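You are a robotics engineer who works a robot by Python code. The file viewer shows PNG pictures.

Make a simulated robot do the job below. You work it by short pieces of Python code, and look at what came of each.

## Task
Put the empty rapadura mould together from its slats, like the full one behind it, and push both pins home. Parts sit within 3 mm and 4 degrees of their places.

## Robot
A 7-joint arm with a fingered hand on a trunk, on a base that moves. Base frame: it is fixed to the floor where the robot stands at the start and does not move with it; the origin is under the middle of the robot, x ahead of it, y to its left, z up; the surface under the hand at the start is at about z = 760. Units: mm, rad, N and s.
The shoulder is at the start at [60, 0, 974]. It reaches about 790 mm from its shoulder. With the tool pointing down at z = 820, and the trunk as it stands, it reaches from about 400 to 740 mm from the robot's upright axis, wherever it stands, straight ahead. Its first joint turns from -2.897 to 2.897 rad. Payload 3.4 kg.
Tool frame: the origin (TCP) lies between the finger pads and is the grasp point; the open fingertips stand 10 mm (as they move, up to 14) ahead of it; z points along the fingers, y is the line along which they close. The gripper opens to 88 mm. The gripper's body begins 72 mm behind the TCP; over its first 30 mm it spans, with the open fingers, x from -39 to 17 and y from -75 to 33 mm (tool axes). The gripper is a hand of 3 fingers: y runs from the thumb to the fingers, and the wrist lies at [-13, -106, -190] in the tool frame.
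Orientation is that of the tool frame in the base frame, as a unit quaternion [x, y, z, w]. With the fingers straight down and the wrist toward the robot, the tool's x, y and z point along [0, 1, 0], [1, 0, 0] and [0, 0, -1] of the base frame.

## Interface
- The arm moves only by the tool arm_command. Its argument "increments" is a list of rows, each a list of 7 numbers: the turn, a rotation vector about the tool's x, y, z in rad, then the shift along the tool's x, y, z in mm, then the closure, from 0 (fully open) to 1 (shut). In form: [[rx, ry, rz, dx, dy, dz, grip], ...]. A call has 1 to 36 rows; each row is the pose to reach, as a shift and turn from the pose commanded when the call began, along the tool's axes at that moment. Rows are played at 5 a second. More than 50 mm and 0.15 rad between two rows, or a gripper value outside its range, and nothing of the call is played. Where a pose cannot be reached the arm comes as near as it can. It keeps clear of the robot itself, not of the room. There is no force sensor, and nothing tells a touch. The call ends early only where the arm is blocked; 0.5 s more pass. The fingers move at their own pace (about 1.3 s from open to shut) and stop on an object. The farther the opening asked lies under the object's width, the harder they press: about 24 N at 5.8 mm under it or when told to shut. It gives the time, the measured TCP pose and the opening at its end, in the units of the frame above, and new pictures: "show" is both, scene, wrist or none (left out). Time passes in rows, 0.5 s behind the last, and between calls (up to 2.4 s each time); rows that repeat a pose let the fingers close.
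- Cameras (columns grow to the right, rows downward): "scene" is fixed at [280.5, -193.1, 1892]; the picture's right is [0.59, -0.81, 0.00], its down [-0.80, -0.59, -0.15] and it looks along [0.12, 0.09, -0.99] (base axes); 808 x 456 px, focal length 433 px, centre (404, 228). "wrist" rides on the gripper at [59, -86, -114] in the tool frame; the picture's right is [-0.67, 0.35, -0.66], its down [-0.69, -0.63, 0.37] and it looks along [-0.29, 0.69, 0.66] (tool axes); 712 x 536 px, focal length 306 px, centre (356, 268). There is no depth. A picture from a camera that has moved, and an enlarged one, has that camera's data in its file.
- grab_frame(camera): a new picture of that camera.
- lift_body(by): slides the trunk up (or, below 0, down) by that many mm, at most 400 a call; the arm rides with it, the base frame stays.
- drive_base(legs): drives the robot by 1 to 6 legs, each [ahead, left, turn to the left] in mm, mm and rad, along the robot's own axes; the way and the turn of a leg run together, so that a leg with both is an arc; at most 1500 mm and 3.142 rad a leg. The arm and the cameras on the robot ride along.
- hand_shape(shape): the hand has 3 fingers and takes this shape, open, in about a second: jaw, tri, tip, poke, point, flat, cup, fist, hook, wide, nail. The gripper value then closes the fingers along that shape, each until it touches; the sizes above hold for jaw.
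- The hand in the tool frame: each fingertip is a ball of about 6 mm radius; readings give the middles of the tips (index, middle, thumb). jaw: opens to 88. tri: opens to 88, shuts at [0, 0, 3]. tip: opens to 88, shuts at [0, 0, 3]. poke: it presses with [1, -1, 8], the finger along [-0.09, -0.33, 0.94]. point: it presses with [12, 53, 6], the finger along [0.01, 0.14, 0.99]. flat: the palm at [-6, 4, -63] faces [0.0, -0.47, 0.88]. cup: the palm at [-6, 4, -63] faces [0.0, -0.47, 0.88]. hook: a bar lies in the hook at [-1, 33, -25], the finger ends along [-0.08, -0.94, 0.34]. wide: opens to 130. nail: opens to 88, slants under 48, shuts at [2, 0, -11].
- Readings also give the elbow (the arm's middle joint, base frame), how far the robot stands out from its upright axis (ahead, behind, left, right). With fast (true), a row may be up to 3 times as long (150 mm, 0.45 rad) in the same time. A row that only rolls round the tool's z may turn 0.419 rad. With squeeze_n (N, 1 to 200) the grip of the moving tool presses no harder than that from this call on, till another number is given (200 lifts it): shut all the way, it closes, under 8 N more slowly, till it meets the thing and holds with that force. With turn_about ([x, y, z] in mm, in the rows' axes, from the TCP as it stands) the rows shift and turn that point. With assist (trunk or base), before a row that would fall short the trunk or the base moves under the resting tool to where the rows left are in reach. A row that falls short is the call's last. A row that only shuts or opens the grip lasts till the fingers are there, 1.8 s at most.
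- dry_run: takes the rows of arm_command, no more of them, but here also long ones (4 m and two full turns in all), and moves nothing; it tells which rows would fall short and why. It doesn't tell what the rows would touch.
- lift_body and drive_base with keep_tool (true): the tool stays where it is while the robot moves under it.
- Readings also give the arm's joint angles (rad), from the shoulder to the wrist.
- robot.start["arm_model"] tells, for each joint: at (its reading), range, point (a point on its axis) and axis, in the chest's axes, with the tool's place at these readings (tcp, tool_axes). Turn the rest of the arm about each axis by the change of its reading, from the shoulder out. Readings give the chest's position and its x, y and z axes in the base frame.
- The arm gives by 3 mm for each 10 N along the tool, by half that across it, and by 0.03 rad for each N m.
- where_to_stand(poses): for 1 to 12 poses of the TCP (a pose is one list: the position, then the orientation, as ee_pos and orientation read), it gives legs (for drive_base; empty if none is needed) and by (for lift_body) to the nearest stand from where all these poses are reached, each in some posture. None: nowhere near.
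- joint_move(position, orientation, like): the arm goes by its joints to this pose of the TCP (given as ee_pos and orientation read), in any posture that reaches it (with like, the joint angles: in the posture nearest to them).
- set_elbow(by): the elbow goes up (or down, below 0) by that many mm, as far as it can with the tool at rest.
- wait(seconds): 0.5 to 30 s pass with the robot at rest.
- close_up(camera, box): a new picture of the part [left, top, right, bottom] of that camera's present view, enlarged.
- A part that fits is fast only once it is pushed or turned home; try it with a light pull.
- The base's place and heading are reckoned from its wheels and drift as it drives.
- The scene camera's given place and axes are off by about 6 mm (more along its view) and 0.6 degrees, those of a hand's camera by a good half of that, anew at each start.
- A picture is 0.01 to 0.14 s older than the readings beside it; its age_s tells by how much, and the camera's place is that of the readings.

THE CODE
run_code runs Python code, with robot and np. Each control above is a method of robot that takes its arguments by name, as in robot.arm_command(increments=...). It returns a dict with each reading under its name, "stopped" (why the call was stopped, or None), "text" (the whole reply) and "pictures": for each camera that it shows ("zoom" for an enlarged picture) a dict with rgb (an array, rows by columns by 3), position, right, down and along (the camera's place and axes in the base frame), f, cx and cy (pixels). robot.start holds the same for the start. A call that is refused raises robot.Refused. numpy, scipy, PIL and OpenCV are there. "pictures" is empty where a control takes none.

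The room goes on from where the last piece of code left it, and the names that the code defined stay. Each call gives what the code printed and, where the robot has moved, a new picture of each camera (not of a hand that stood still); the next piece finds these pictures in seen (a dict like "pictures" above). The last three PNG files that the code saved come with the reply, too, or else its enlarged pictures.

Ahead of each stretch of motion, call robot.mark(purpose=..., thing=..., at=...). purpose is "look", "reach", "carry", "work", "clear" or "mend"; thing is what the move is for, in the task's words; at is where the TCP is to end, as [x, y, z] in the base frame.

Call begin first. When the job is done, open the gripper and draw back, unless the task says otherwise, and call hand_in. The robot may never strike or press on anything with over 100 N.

Request:
begin()

```text
The code runs in /workdir/runs/start0.
clock: 0.0
ee_pos: [275.7, -273.6, 1062.0]
orientation: [0.707, 0.707, -0.001, 0.0]
grip_width: 87.6
shape: jaw
fingertips: [[4.7, 48.6, 2.1], [-9.4, 50.5, 3.9], [0.3, -49.6, 1.2]]
joint angles: [0.92, -0.154, -0.253, 1.778, 0.576, 1.285, -1.278]
elbow: [46.6, 2.9, 1237.8]
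trunk travel left (down, up): [-447.0, 143.0]
robot x, y, heading: [-3.5, 1.1, 0.001]
stands out: [339.0, 245.0, 237.0, 331.0]
chest position: [0.1, 1.3, 974.5]
chest axes: [[1.0, 0.0, 0.0008], [0.0, 1.0, -0.0002], [-0.0008, 0.0002, 1.0]]
at 0 s; pictures: scene, wrist
```

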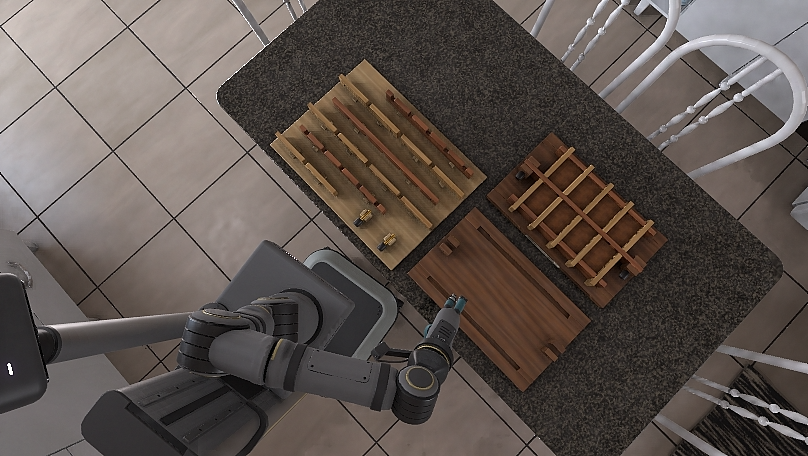

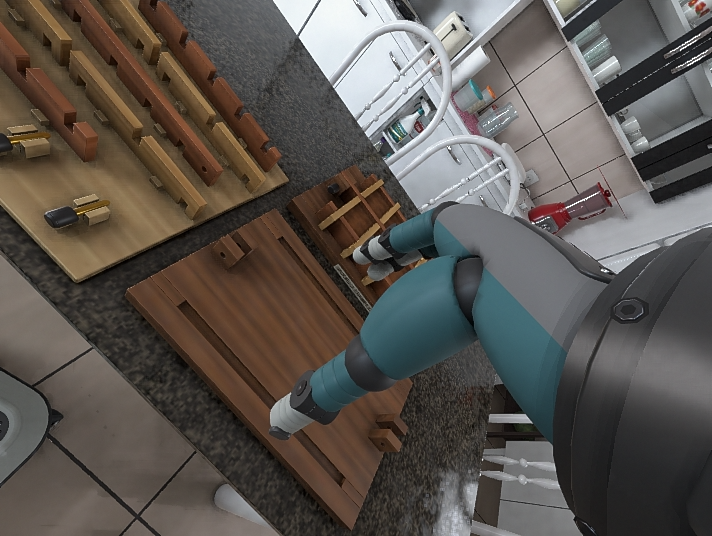

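```python
import json
print({k:(v if k!='pictures' else None) for k,v in robot.start.items()})
from PIL import Image
Z={}
for name,box in dict(tray=[260,50,500,280],full=[480,120,680,320],base=[400,200,600,400]).items():
    r=robot.close_up(camera='scene',box=box)
    Z[name]=r['pictures']['zoom']
    print(name,{k:v for k,v in Z[name].items() if k!='rgb'},Z[name]['rgb'].shape)
    Image.fromarray(Z[name]['rgb']).save(f'z_{name}.png')
```

```text
{'stopped': None, 'text': 'clock: 0.0\nee_pos: [275.7, -273.6, 1062.0]\norientation: [0.707, 0.707, -0.001, 0.0]\ngrip_width: 87.6\nshape: jaw\nfingertips: [[4.7, 48.6, 2.1], [-9.4, 50.5, 3.9], [0.3, -49.6, 1.2]]\njoint angles: [0.92, -0.154, -0.253, 1.778, 0.576, 1.285, -1.278]\nelbow: [46.6, 2.9, 1237.8]\ntrunk travel left (down, up): [-447.0, 143.0]\nrobot x, y, heading: [-3.5, 1.1, 0.001]\nstands out: [339.0, 245.0, 237.0, 331.0]\nchest position: [0.1, 1.3, 974.5]\nchest axes: [[1.0, 0.0, 0.0008], [0.0, 1.0, -0.0002], [-0.0008, 0.0002, 1.0]]', 'clock': 0.0, 'ee_pos': [275.7, -273.6, 1062.0], 'orientation': [0.707, 0.707, -0.001, 0.0], 'grip_width': 87.6, 'shape': 'jaw', 'fingertips': [[4.7, 48.6, 2.1], [-9.4, 50.5, 3.9], [0.3, -49.6, 1.2]], 'joint angles': [0.92, -0.154, -0.253, 1.778, 0.576, 1.285, -1.278], 'elbow': [46.6, 2.9, 1237.8], 'trunk travel left (down, up)': [-447.0, 143.0], 'robot x, y, heading': [-3.5, 1.1, 0.001], 'stands out': [339.0, 245.0, 237.0, 331.0], 'chest position': [0.1, 1.3, 974.5], 'chest axes': [[1.0, 0.0, 0.0008], [0.0, 1.0, -0.0002], [-0.0008, 0.0002, 1.0]], 'pictures': None, 'arm_model': {'at': [0.92066, -0.15376, -0.25255, 1.77762, 0.57683, 1.28526, -1.27723], 'range': [[-2.86234, 2.86234], [-1.46608, 2.05949], [-2.56563, 2.56563], [0.03491, 2.56563], [-2.86234, 2.86234], [-2.00713, 2.00713],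 [-3.00197, 3.00197]], 'point': [[60.6, -0.2, -153.2], [60.7, -0.2, 0.3], [53.6, 9.3, 77.5], [49.8, 0.2, 262.7], [88.3, -93.4, 291.1], [170.9, -287.4, 278.7], [213.0, -287.4, 222.8]], 'axis': [[-0.0008, 0.0002, -1.0], [0.796, 0.6053, -0.0005], [-0.0919, 0.1217, 0.9883], [0.9203, 0.3895, 0.0376], [0.3911, -0.9185, -0.0584], [0.7649, 0.2892, 0.5756], [0.6012, 0.0002, -0.7991]], 'slides': [False, False, False, False, False, False, False], 'tcp': [276.7, -274.7, 88.9], 'tool_axes': [[0.0, 1.0, 0.0003], [1.0, 0.0, -0.0008], [-0.0008, 0.0003, -1.0]]}}
tray {'position': array([ 280.5, -193.1, 1892. ]), 'right': array([ 0.593 , -0.8052,  0.    ]), 'down': array([-0.7965, -0.5865, -0.147 ]), 'along': array([ 0.1184,  0.0872, -0.9891]), 'f': 858.2, 'cx': 451.6, 'cy': 352.9, 'age_s': 0.099} (456, 808, 3)
full {'position': array([ 280.5, -193.1, 1892. ]), 'right': array([ 0.593 , -0.8052,  0.    ]), 'down': array([-0.7965, -0.5865, -0.147 ]), 'along': array([ 0.1184,  0.0872, -0.9891]), 'f': 986.9, 'cx': 2.7, 'cy': 246.2, 'age_s': 0.099} (456, 808, 3)
base {'position': array([ 280.5, -193.1, 1892. ]), 'right': array([ 0.593 , -0.8052,  0.    ]), 'down': array([-0.7965, -0.5865, -0.147 ]), 'along': array([ 0.1184,  0.0872, -0.9891]), 'f': 986.9, 'cx': 185.1, 'cy': 63.8, 'age_s': 0.099} (456, 808, 3)
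at 0 s; pictures: z_tray.png, z_full.png, z_base.png
```

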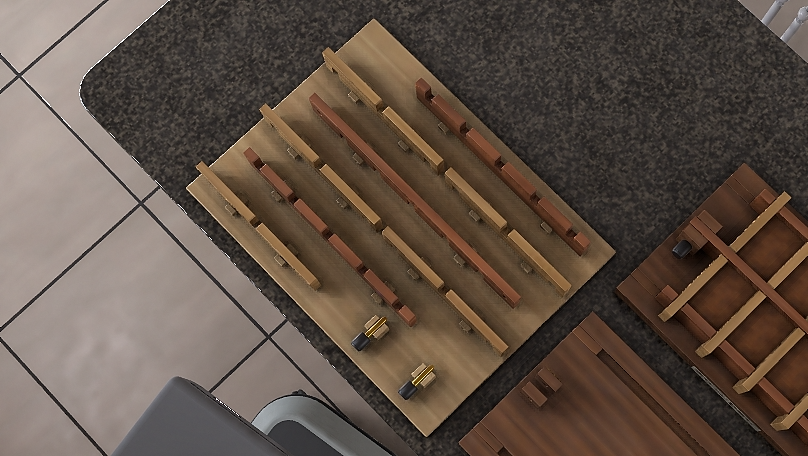

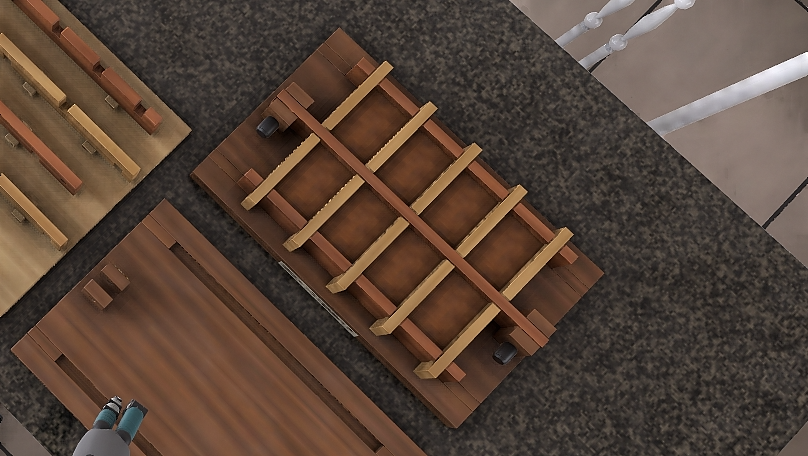

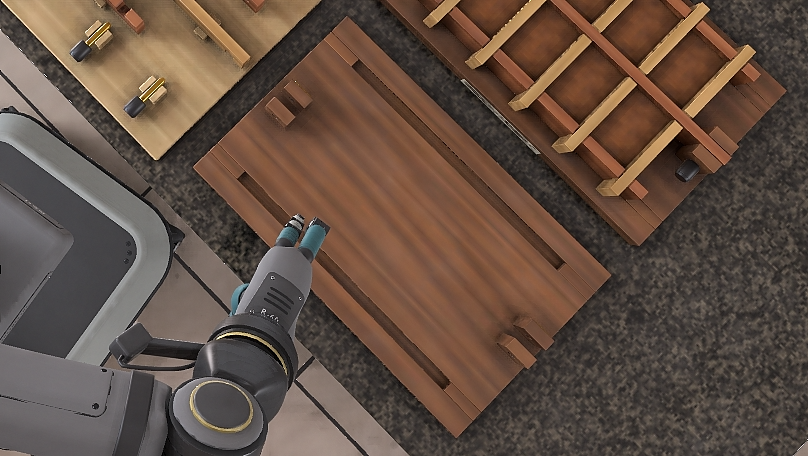

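```python
import cv2, pickle
def P(p): return {k:(np.array(v) if k in('position','right','down','along') else v) for k,v in p.items()}
def proj(p,X):
    X=np.asarray(X,float); d=X-p['position']
    z=d@p['along']
    return np.stack([p['cx']+p['f']*(d@p['right'])/z, p['cy']+p['f']*(d@p['down'])/z],-1)
def ray(p,u,v):
    d=p['along']+p['right']*(u-p['cx'])/p['f']+p['down']*(v-p['cy'])/p['f']
    return d/np.linalg.norm(d)
def back(p,u,v,z):
    d=ray(p,u,v); t=(z-p['position'][2])/d[2]; return p['position']+t*d
S0=robot.start['pictures']['scene']; W0=robot.start['pictures']['wrist']
print({k:v for k,v in W0.items() if k!='rgb'})
def mosaic(cam,x0,y0,x1,y1,ref,k=6):
    H,Wd=ref['rgb'].shape[:2]
    bw,bh=int(np.ceil(Wd/k)),int(np.ceil(H/k))
    out=np.zeros((int((y1-y0)*k),int((x1-x0)*k),3),np.uint8)
    M=dict(ref); M['f']=ref['f']*k; M['cx']=(ref['cx']-x0)*k; M['cy']=(ref['cy']-y0)*k
    for y in range(y0,y1,bh-6):
        for x in range(x0,x1,bw-6):
            xx=min(x,Wd-bw); yy=min(y,H-bh)
            t=robot.close_up(camera=cam,box=[xx,yy,xx+bw,yy+bh])['pictures']['zoom']
            s=M['f']/t['f']
            A=np.array([[s,0,M['cx']-s*t['cx']],[0,s,M['cy']-s*t['cy']]])
            w=cv2.warpAffine(t['rgb'],A,out.shape[1::-1],flags=cv2.INTER_LINEAR)
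            m=np.zeros(t['rgb'].shape[:2],np.uint8); m[4:-4,4:-4]=1
            m=cv2.warpAffine(m,A,out.shape[1::-1],flags=cv2.INTER_NEAREST)>0
            out[m]=w[m]
    M['rgb']=out
    for kk in ('position','right','down','along'): M[kk]=t[kk]
    return M
M0=mosaic('scene',262,50,680,400,S0)
print(M0['rgb'].shape,M0['f'],M0['cx'],M0['cy'], S0['f'],S0['cx'],S0['cy'])
Image.fromarray(M0['rgb']).save('m0.png')
def ortho(p,x0,x1,y0,y1,z,s):
    # image: up=+x, left=+y
    xs=np.arange(x1,x0,-1/s); ys=np.arange(y1,y0,-1/s)
    X,Y=np.meshgrid(xs,ys,indexing='ij')
    uv=proj(p,np.stack([X,Y,np.full_like(X,z)],-1)).astype(np.float32)
    return cv2.remap(p['rgb'],uv[...,0],uv[...,1],cv2.INTER_CUBIC)
o=ortho(M0,250,900,-600,350,780,1.6)
Image.fromarray(o).save('o.png')
```

```text
{'position': array([ 189.2, -216.1, 1176.2]), 'right': array([ 0.347 , -0.6697,  0.6566]), 'down': array([-0.6294, -0.6853, -0.3663]), 'along': array([ 0.6952, -0.2861, -0.6594]), 'f': 306.0, 'cx': 356.0, 'cy': 268.0, 'age_s': 0.104}
(2100, 2508, 3) 2597.3999999999996 852.0 1068.0 432.9 404.0 228.0
at 0 s; pictures: o.png
```

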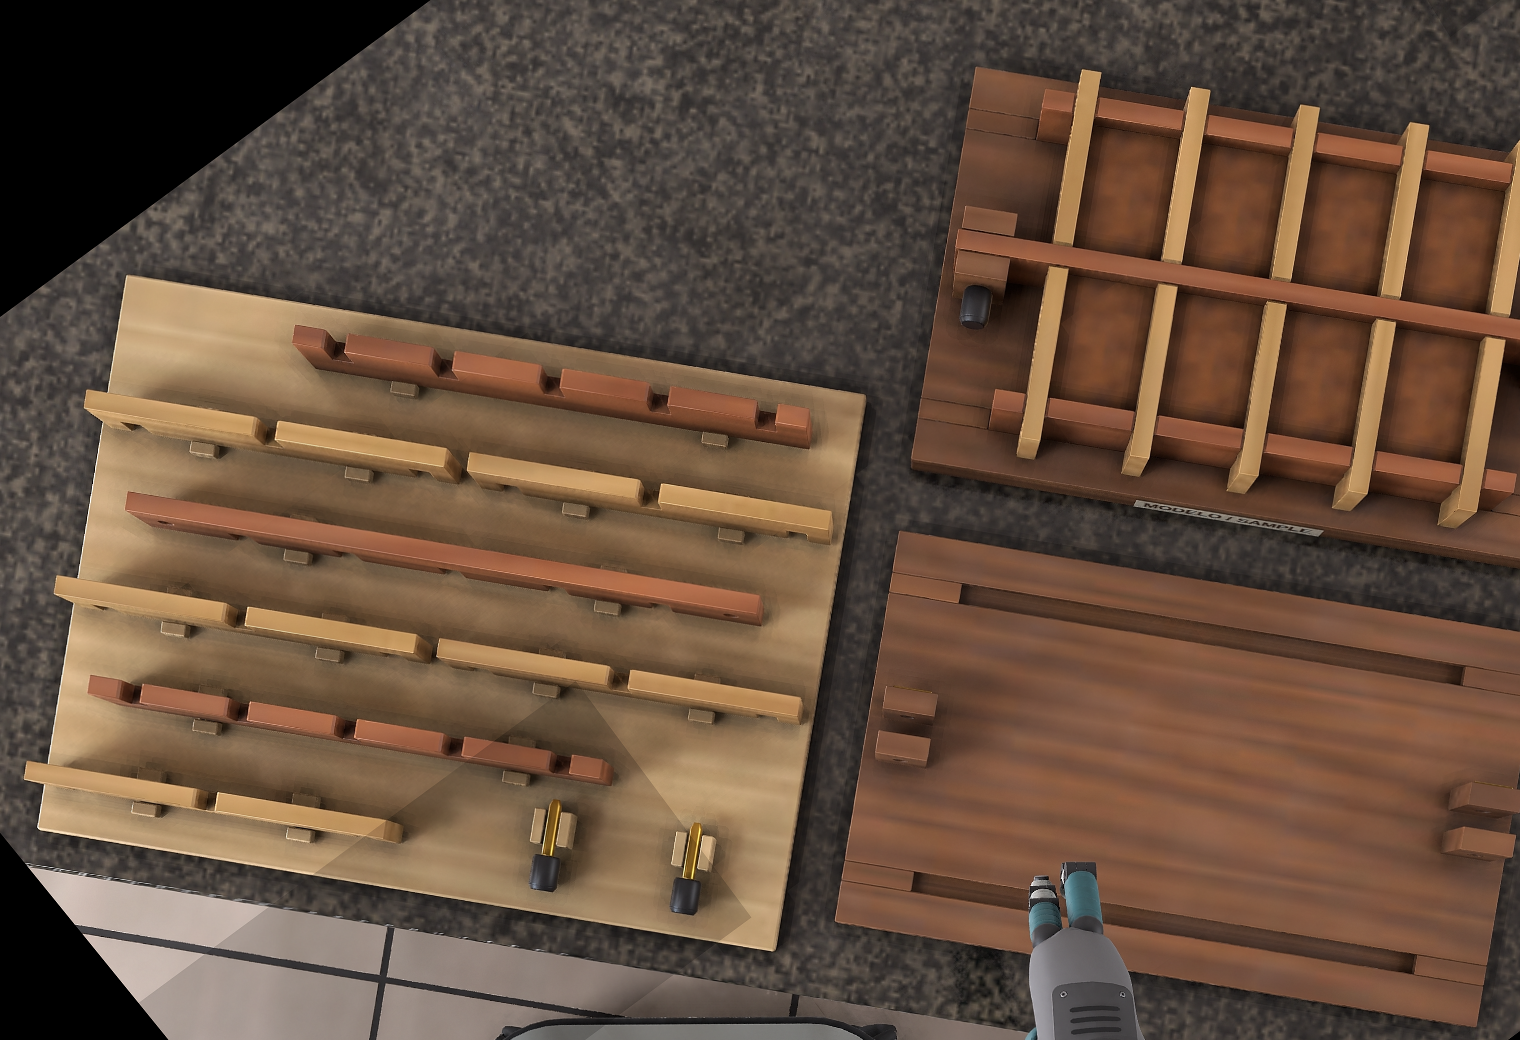

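```python
TH=np.radians(-9.0)
def axes(th): return np.array([np.cos(th),np.sin(th),0]),np.array([-np.sin(th),np.cos(th),0])
A,B=axes(TH)  # A ahead, B left
def ab2w(a,b,z): return A*a+B*b+np.array([0,0,z])
def w2ab(X): X=np.asarray(X); return np.stack([X@A,X@B,X[...,2]],-1)
def orthoab(p,a0,a1,b0,b1,z,s,grid=True,step=20):
    xs=np.arange(a1,a0,-1/s); ys=np.arange(b1,b0,-1/s)
    X,Y=np.meshgrid(xs,ys,indexing='ij')
    Wp=X[...,None]*A+Y[...,None]*B+np.array([0,0,z])
    uv=proj(p,Wp).astype(np.float32)
    im=cv2.remap(p['rgb'],uv[...,0],uv[...,1],cv2.INTER_CUBIC)
    im=np.clip(255*(im/255.)**0.75,0,255).astype(np.uint8)
    if grid:
        for a in range(int(np.ceil(a0/step))*step,int(a1),step):
            v=int(round((a1-a)*s)); cv2.line(im,(0,v),(10,v),(0,255,255),1); cv2.putText(im,str(a),(12,v+4),0,0.4,(0,255,255),1)
        for b in range(int(np.ceil(b0/step))*step,int(b1),step):
            u=int(round((b1-b)*s)); cv2.line(im,(u,0),(u,10),(0,255,255),1); cv2.putText(im,str(b),(u-14,22),0,0.4,(0,255,255),1)
    return im
def save(im,n): Image.fromarray(im).save(n)
save(orthoab(M0,290,710,-130,400,780,3),'a.png')
save(orthoab(M0,330,620,-590,-110,780,3),'b.png')
save(orthoab(M0,600,900,-590,-110,780,3),'c.png')
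```

```text
at 0 s; pictures: a.png, b.png, c.png
```

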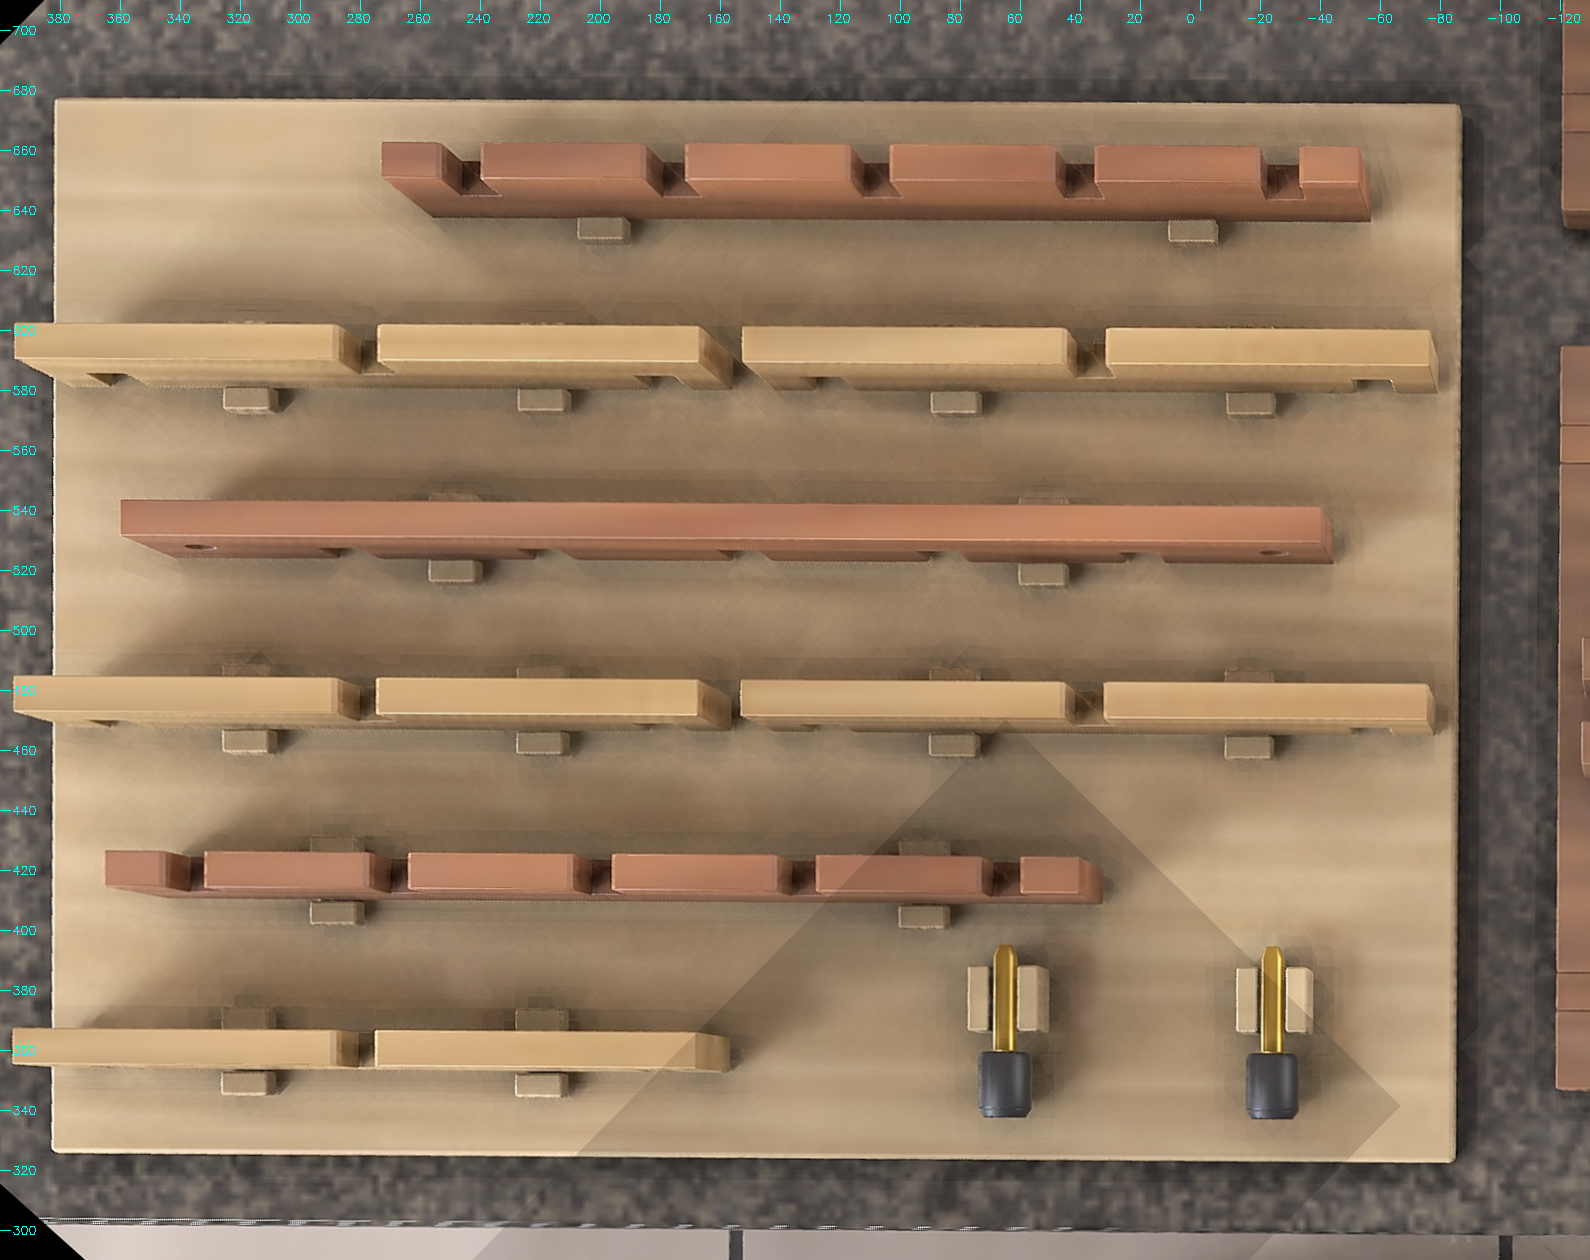

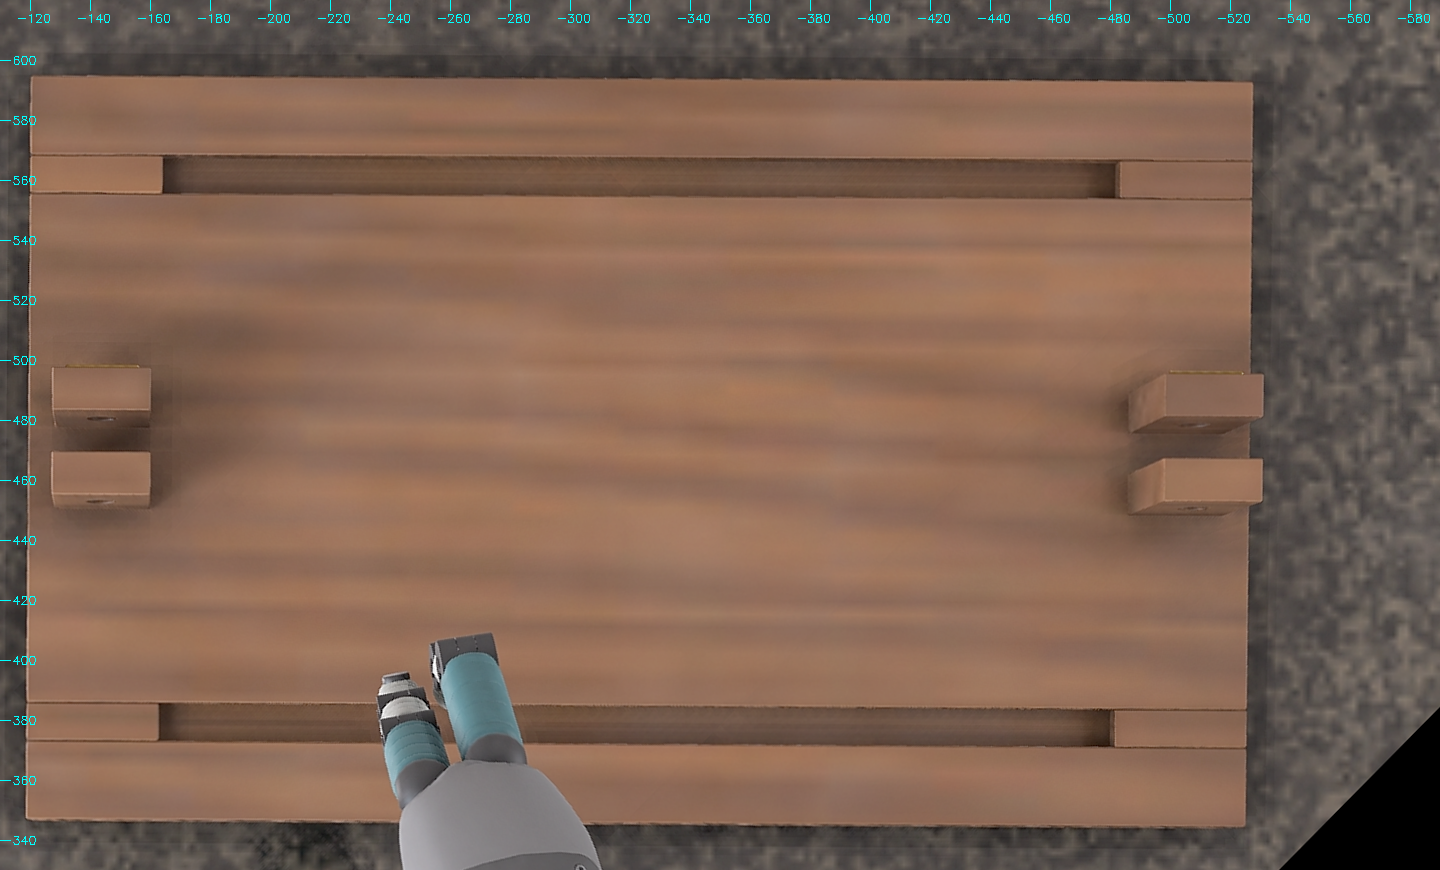

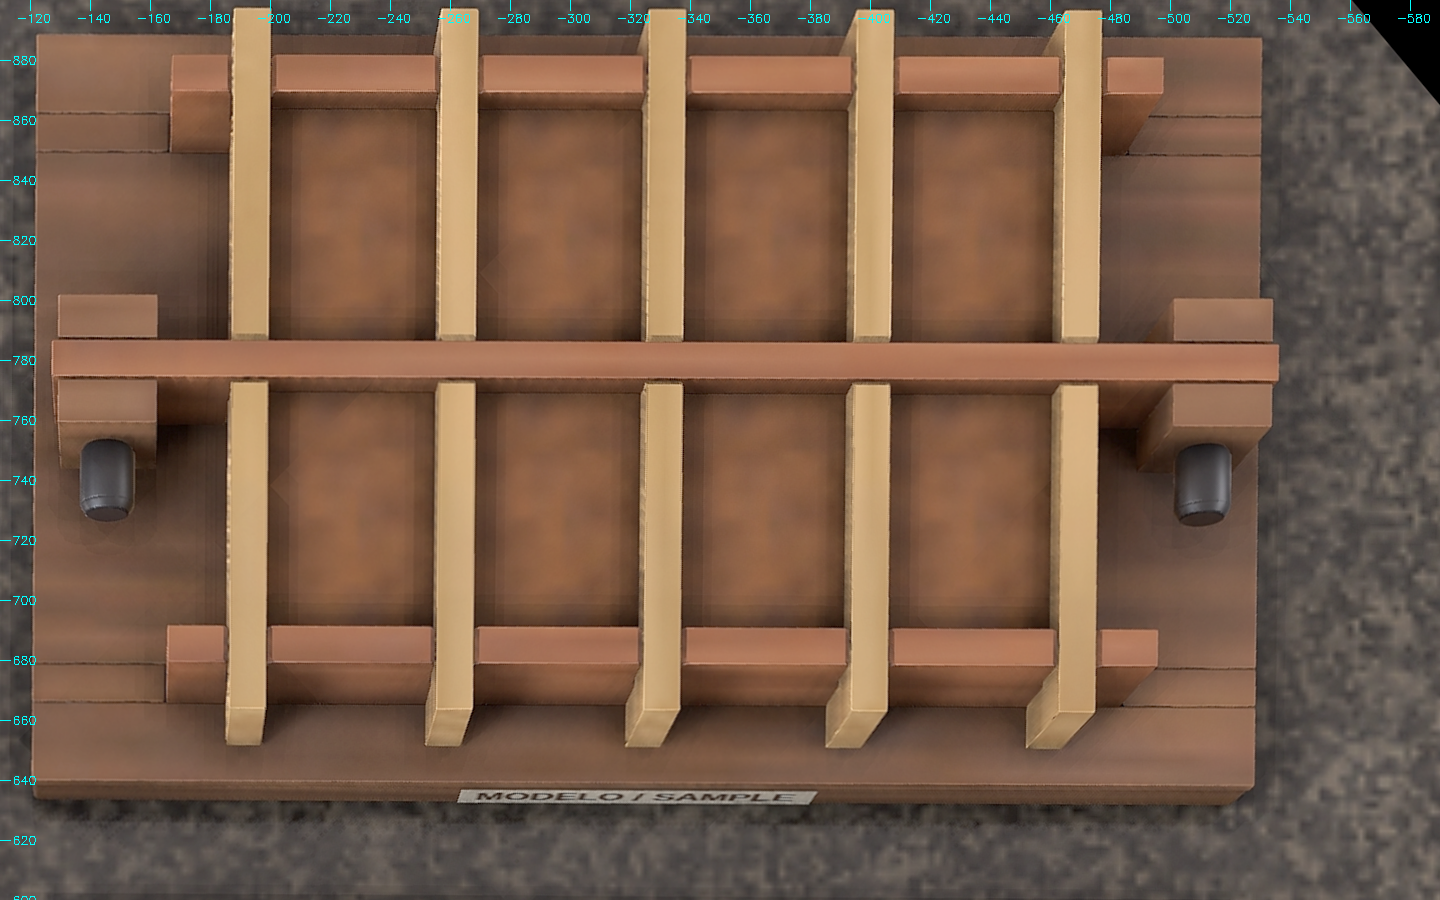

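```python
Wm0=mosaic('wrist',0,0,470,536,W0,k=4)
print(Wm0['rgb'].shape)
def gam(im,g=0.7): return np.clip(255*(im/255.)**g,0,255).astype(np.uint8)
save(gam(Wm0['rgb'][:1200,:1300]),'a.png')
save(gam(Wm0['rgb'][600:2144,400:1880]),'b.png')
import inspect
print([m for m in dir(robot) if not m.startswith('_')])
```

```text
(2144, 1880, 3)
['Refused', 'start']
at 0 s; pictures: a.png, b.png
```

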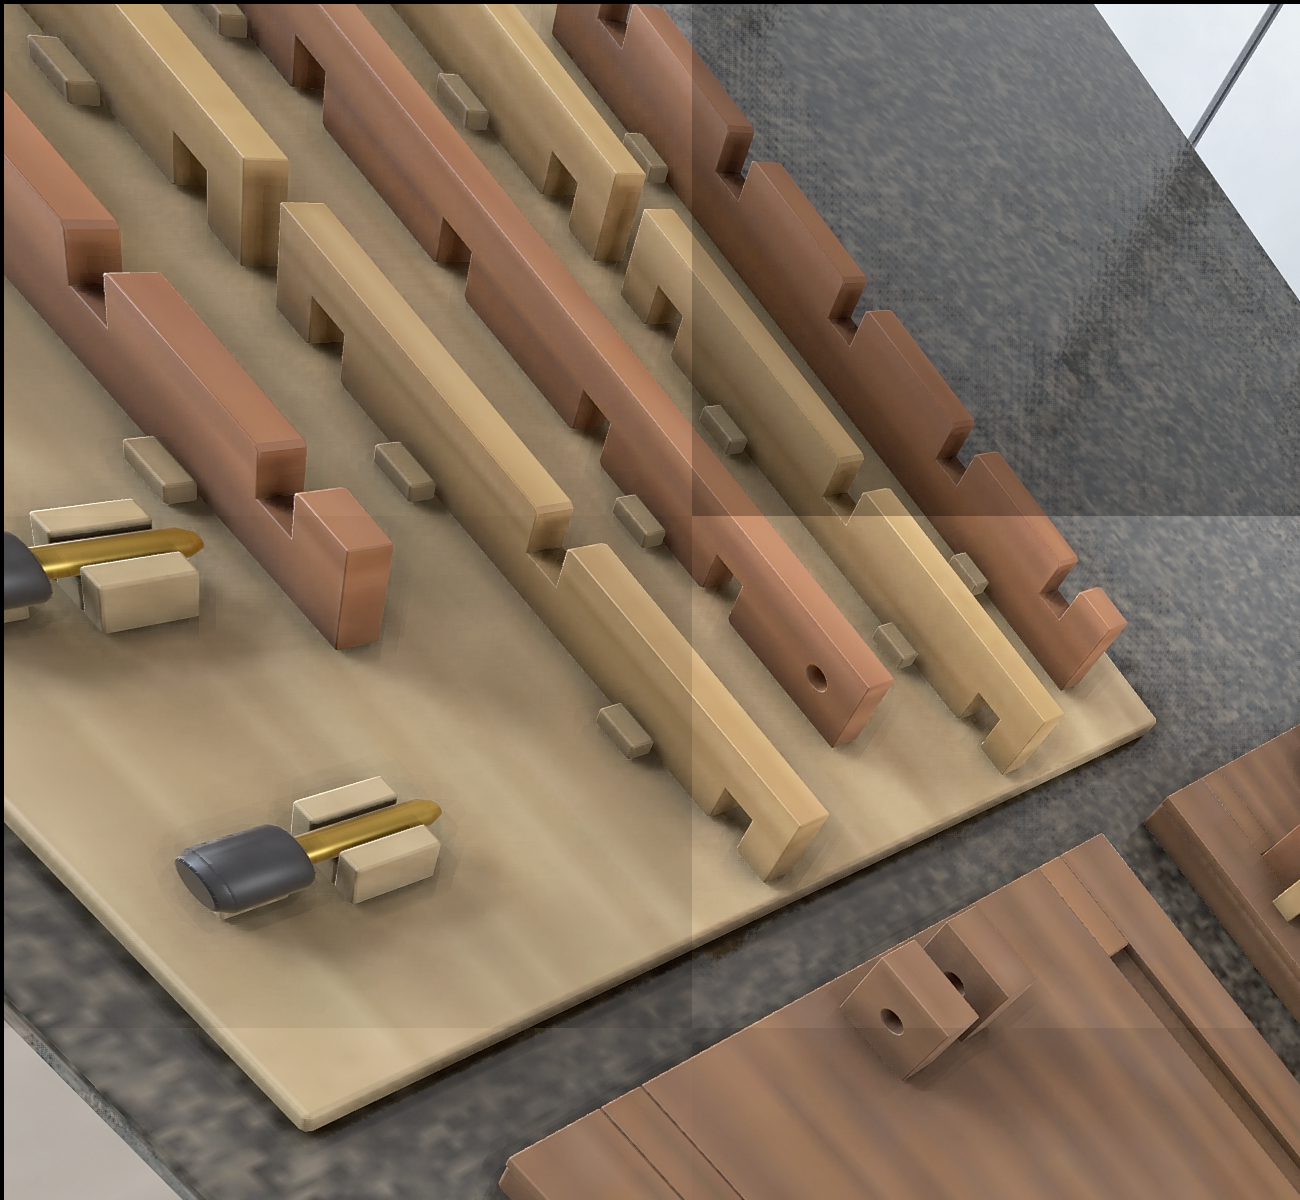

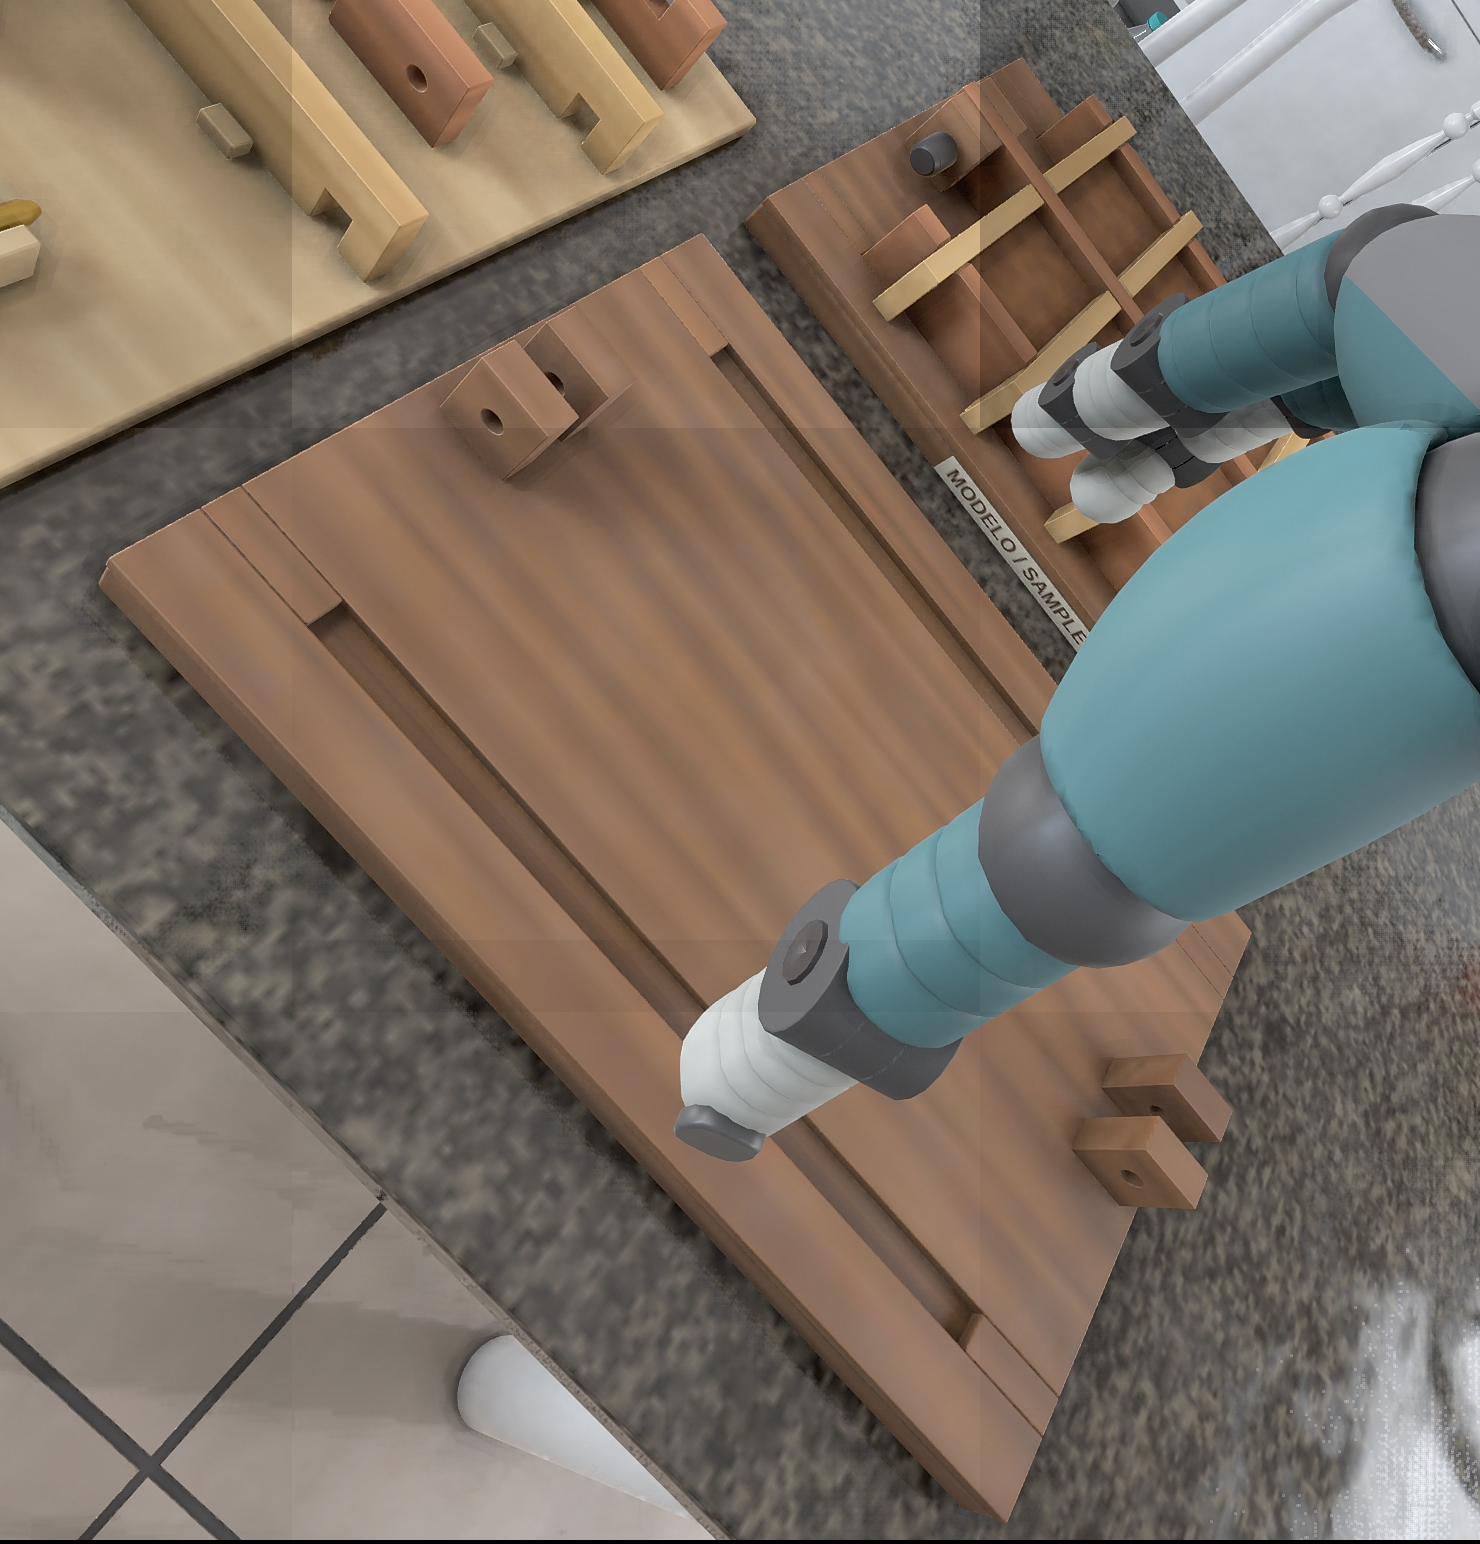

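```python
from scipy.optimize import least_squares
from scipy.spatial.transform import Rotation as Rot
def sb(u,v): return proj(M0,ab2w(620-v/3,-110-u/3,780))
def sa(u,v): return proj(M0,ab2w(710-v/3,400-u/3,780))
pts={
'b_nl':(sb(26,820),(508,1160)),'b_fl':(sb(32,75),(1103,834)),'b_fr':(sb(1253,82),(1651,1535)),'b_nr':(sb(1245,827),(1407,2121)),
'gnl_f':(sb(159,703),(742,1201)),'gnl_n':(sb(158,741),(707,1224)),'gfl_f':(sb(163,155),(1128,946)),'gfl_n':(sb(162,193),(1111,957)),
'gnr_f':(sb(1114,709),(1379,1914)),'gnr_n':(sb(1113,746),(1364,1951)),
'ch_fl':(sb(52,451),(917,940)),'ch_nl':(sb(51,493),(883,956)),'ch_fr':(sb(151,452),(977,1017)),'ch_nr':(sb(150,494),(945,1037)),
'holeL':(sb(97,501),(892,1021)),'holeR':(sb(1193,508),(1531,1777)),
'chR_nl':(sb(1163,500),(1545,1752)),'chR_fl':(sb(1164,459),(1559,1717)),'chR_nr':(sb(1262,501),(1597,1809)),
't_nr':(sa(1455,1161),(308,1120)),'t_fr':(sa(1462,105),(1155,718)),
'r1_n':(sa(1079,893),(344,553)),'r1_f':(sa(1080,857),(391,545)),'r1_b':(sa(1101,903),(337,650)),
's4_n':(sa(1427,719),(798,826)),'s4_f':(sa(1427,683),(828,815)),'s4_b':(sa(1435,734),(769,882)),
'tb_n':(sa(1321,541),(866,692)),'tb_f':(sa(1322,506),(893,682)),'tb_b':(sa(1333,563),(835,746)),'tb_h':(sa(1274,552),(817,678)),
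's2_n':(sa(1429,364),(1041,727)),'s2_f':(sa(1430,330),(1063,716)),'s2_b':(sa(1437,392),(1005,772)),
'r2_n':(sa(1360,182),(1107,636)),'r2_f':(sa(1360,147),(1126,624)),'r2_b':(sa(1370,221),(1063,689)),
'pin_tip':(sa(1273,946),(442,809)),
}
def adj(p,d):
    q=dict(p); R=Rot.from_rotvec(d[3:6]).as_matrix()
    q['position']=p['position']+d[:3]
    for k in('right','down','along'): q[k]=R@p[k]
    return q
names=list(pts); us=np.array([pts[n][0] for n in names]); uw=np.array([pts[n][1] for n in names],float)
X0=np.array([back(M0,*u,780) for u in us])
def res(x):
    s=adj(M0,x[:6]); w=adj(Wm0,x[6:12]); X=x[12:].reshape(-1,3)
    lev=X[:10,2]-X[:10,2].mean()
    return np.r_[(proj(s,X)-us).ravel(),(proj(w,X)-uw).ravel(),x[:3]/np.array([4,4,8]),x[3:6]/0.007,x[6:9]/2.5,x[9:12]/0.004,lev/0.2]
r=least_squares(res,np.r_[np.zeros(12),X0.ravel()],x_scale='jac')
print(r.x[:12].round(4),np.sqrt(np.mean(r.fun**2)))
for n,X in zip(names,r.x[12:].reshape(-1,3)): print(n,w2ab(X).round(1))
ba0=r.x.copy()
```

```text
[-2.7451e+00  3.6096e+00  7.4700e-01  4.2000e-03  2.1000e-03 -7.8000e-03
  1.0721e+00 -1.4102e+00 -7.2800e-02 -3.4000e-03 -4.0000e-04  2.2000e-03] 0.6499008732701277
b_nl [ 340.7 -111.9  787.8]
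b_fl [ 587.  -115.9  787.7]
b_fr [ 580.8 -519.6  787.7]
b_nr [ 335.5 -515.   787.8]
gnl_f [ 378.6 -155.9  787.7]
gnl_n [ 366.6 -155.6  787.8]
gfl_f [ 559.7 -159.1  787.7]
gfl_n [ 547.9 -158.8  787.8]
gnr_f [ 373.7 -471.7  787.7]
gnr_n [ 361.7 -471.8  787.8]
ch_fl [ 456.8 -122.6  828.3]
ch_nl [ 443.2 -121.9  828.9]
ch_fr [ 456.1 -153.3  827.1]
ch_nr [ 442.8 -152.8  826.4]
holeL [ 443.4 -137.   808. ]
holeR [ 438.2 -491.8  808.2]
chR_nl [ 437.7 -476.5  827.8]
chR_fl [ 451.2 -476.5  828.1]
chR_nr [ 437.4 -507.1  829.2]
t_nr [316.8 -77.2 778.6]
t_fr [669.8 -81.5 777.1]
r1_n [403.6  40.3 820.7]
r1_f [415.1  39.9 821.1]
r1_b [404.6  40.2 776.6]
s4_n [459.4 -71.4 815.2]
s4_f [471.2 -71.7 814.4]
s4_b [460.  -72.6 778.9]
tb_n [517.9 -37.7 812.1]
tb_f [528.9 -38.3 813.8]
tb_b [517.2 -38.8 779.2]
tb_h [517.6 -20.7 796.3]
s2_n [575.2 -73.1 811. ]
s2_f [585.3 -73.7 814.2]
s2_b [573.7 -73.7 779.6]
r2_n [632.6 -51.9 816.9]
r2_f [642.4 -51.9 820.9]
r2_b [631.2 -51.9 778.8]
pin_tip [389.1 -19.6 792.3]
at 0 s; pictures: none, as the robot has not moved
```

```python
def zoom(cam,box): return robot.close_up(camera=cam,box=[int(x) for x in box])['pictures']['zoom']
z1=zoom('wrist',[30,90,149,180]); z2=zoom('wrist',[20,165,139,255]); z3=zoom('wrist',[170,140,289,280])
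save(cv2.resize(gam(z1['rgb']),None,fx=2,fy=2,interpolation=cv2.INTER_CUBIC),'a.png')
save(cv2.resize(gam(z2['rgb']),None,fx=2,fy=2,interpolation=cv2.INTER_CUBIC),'b.png')
save(orthoab(M0,720,810,-220,-110,820,12,step=10),'c.png')
```

```text
at 0 s; pictures: a.png, b.png, c.png
```

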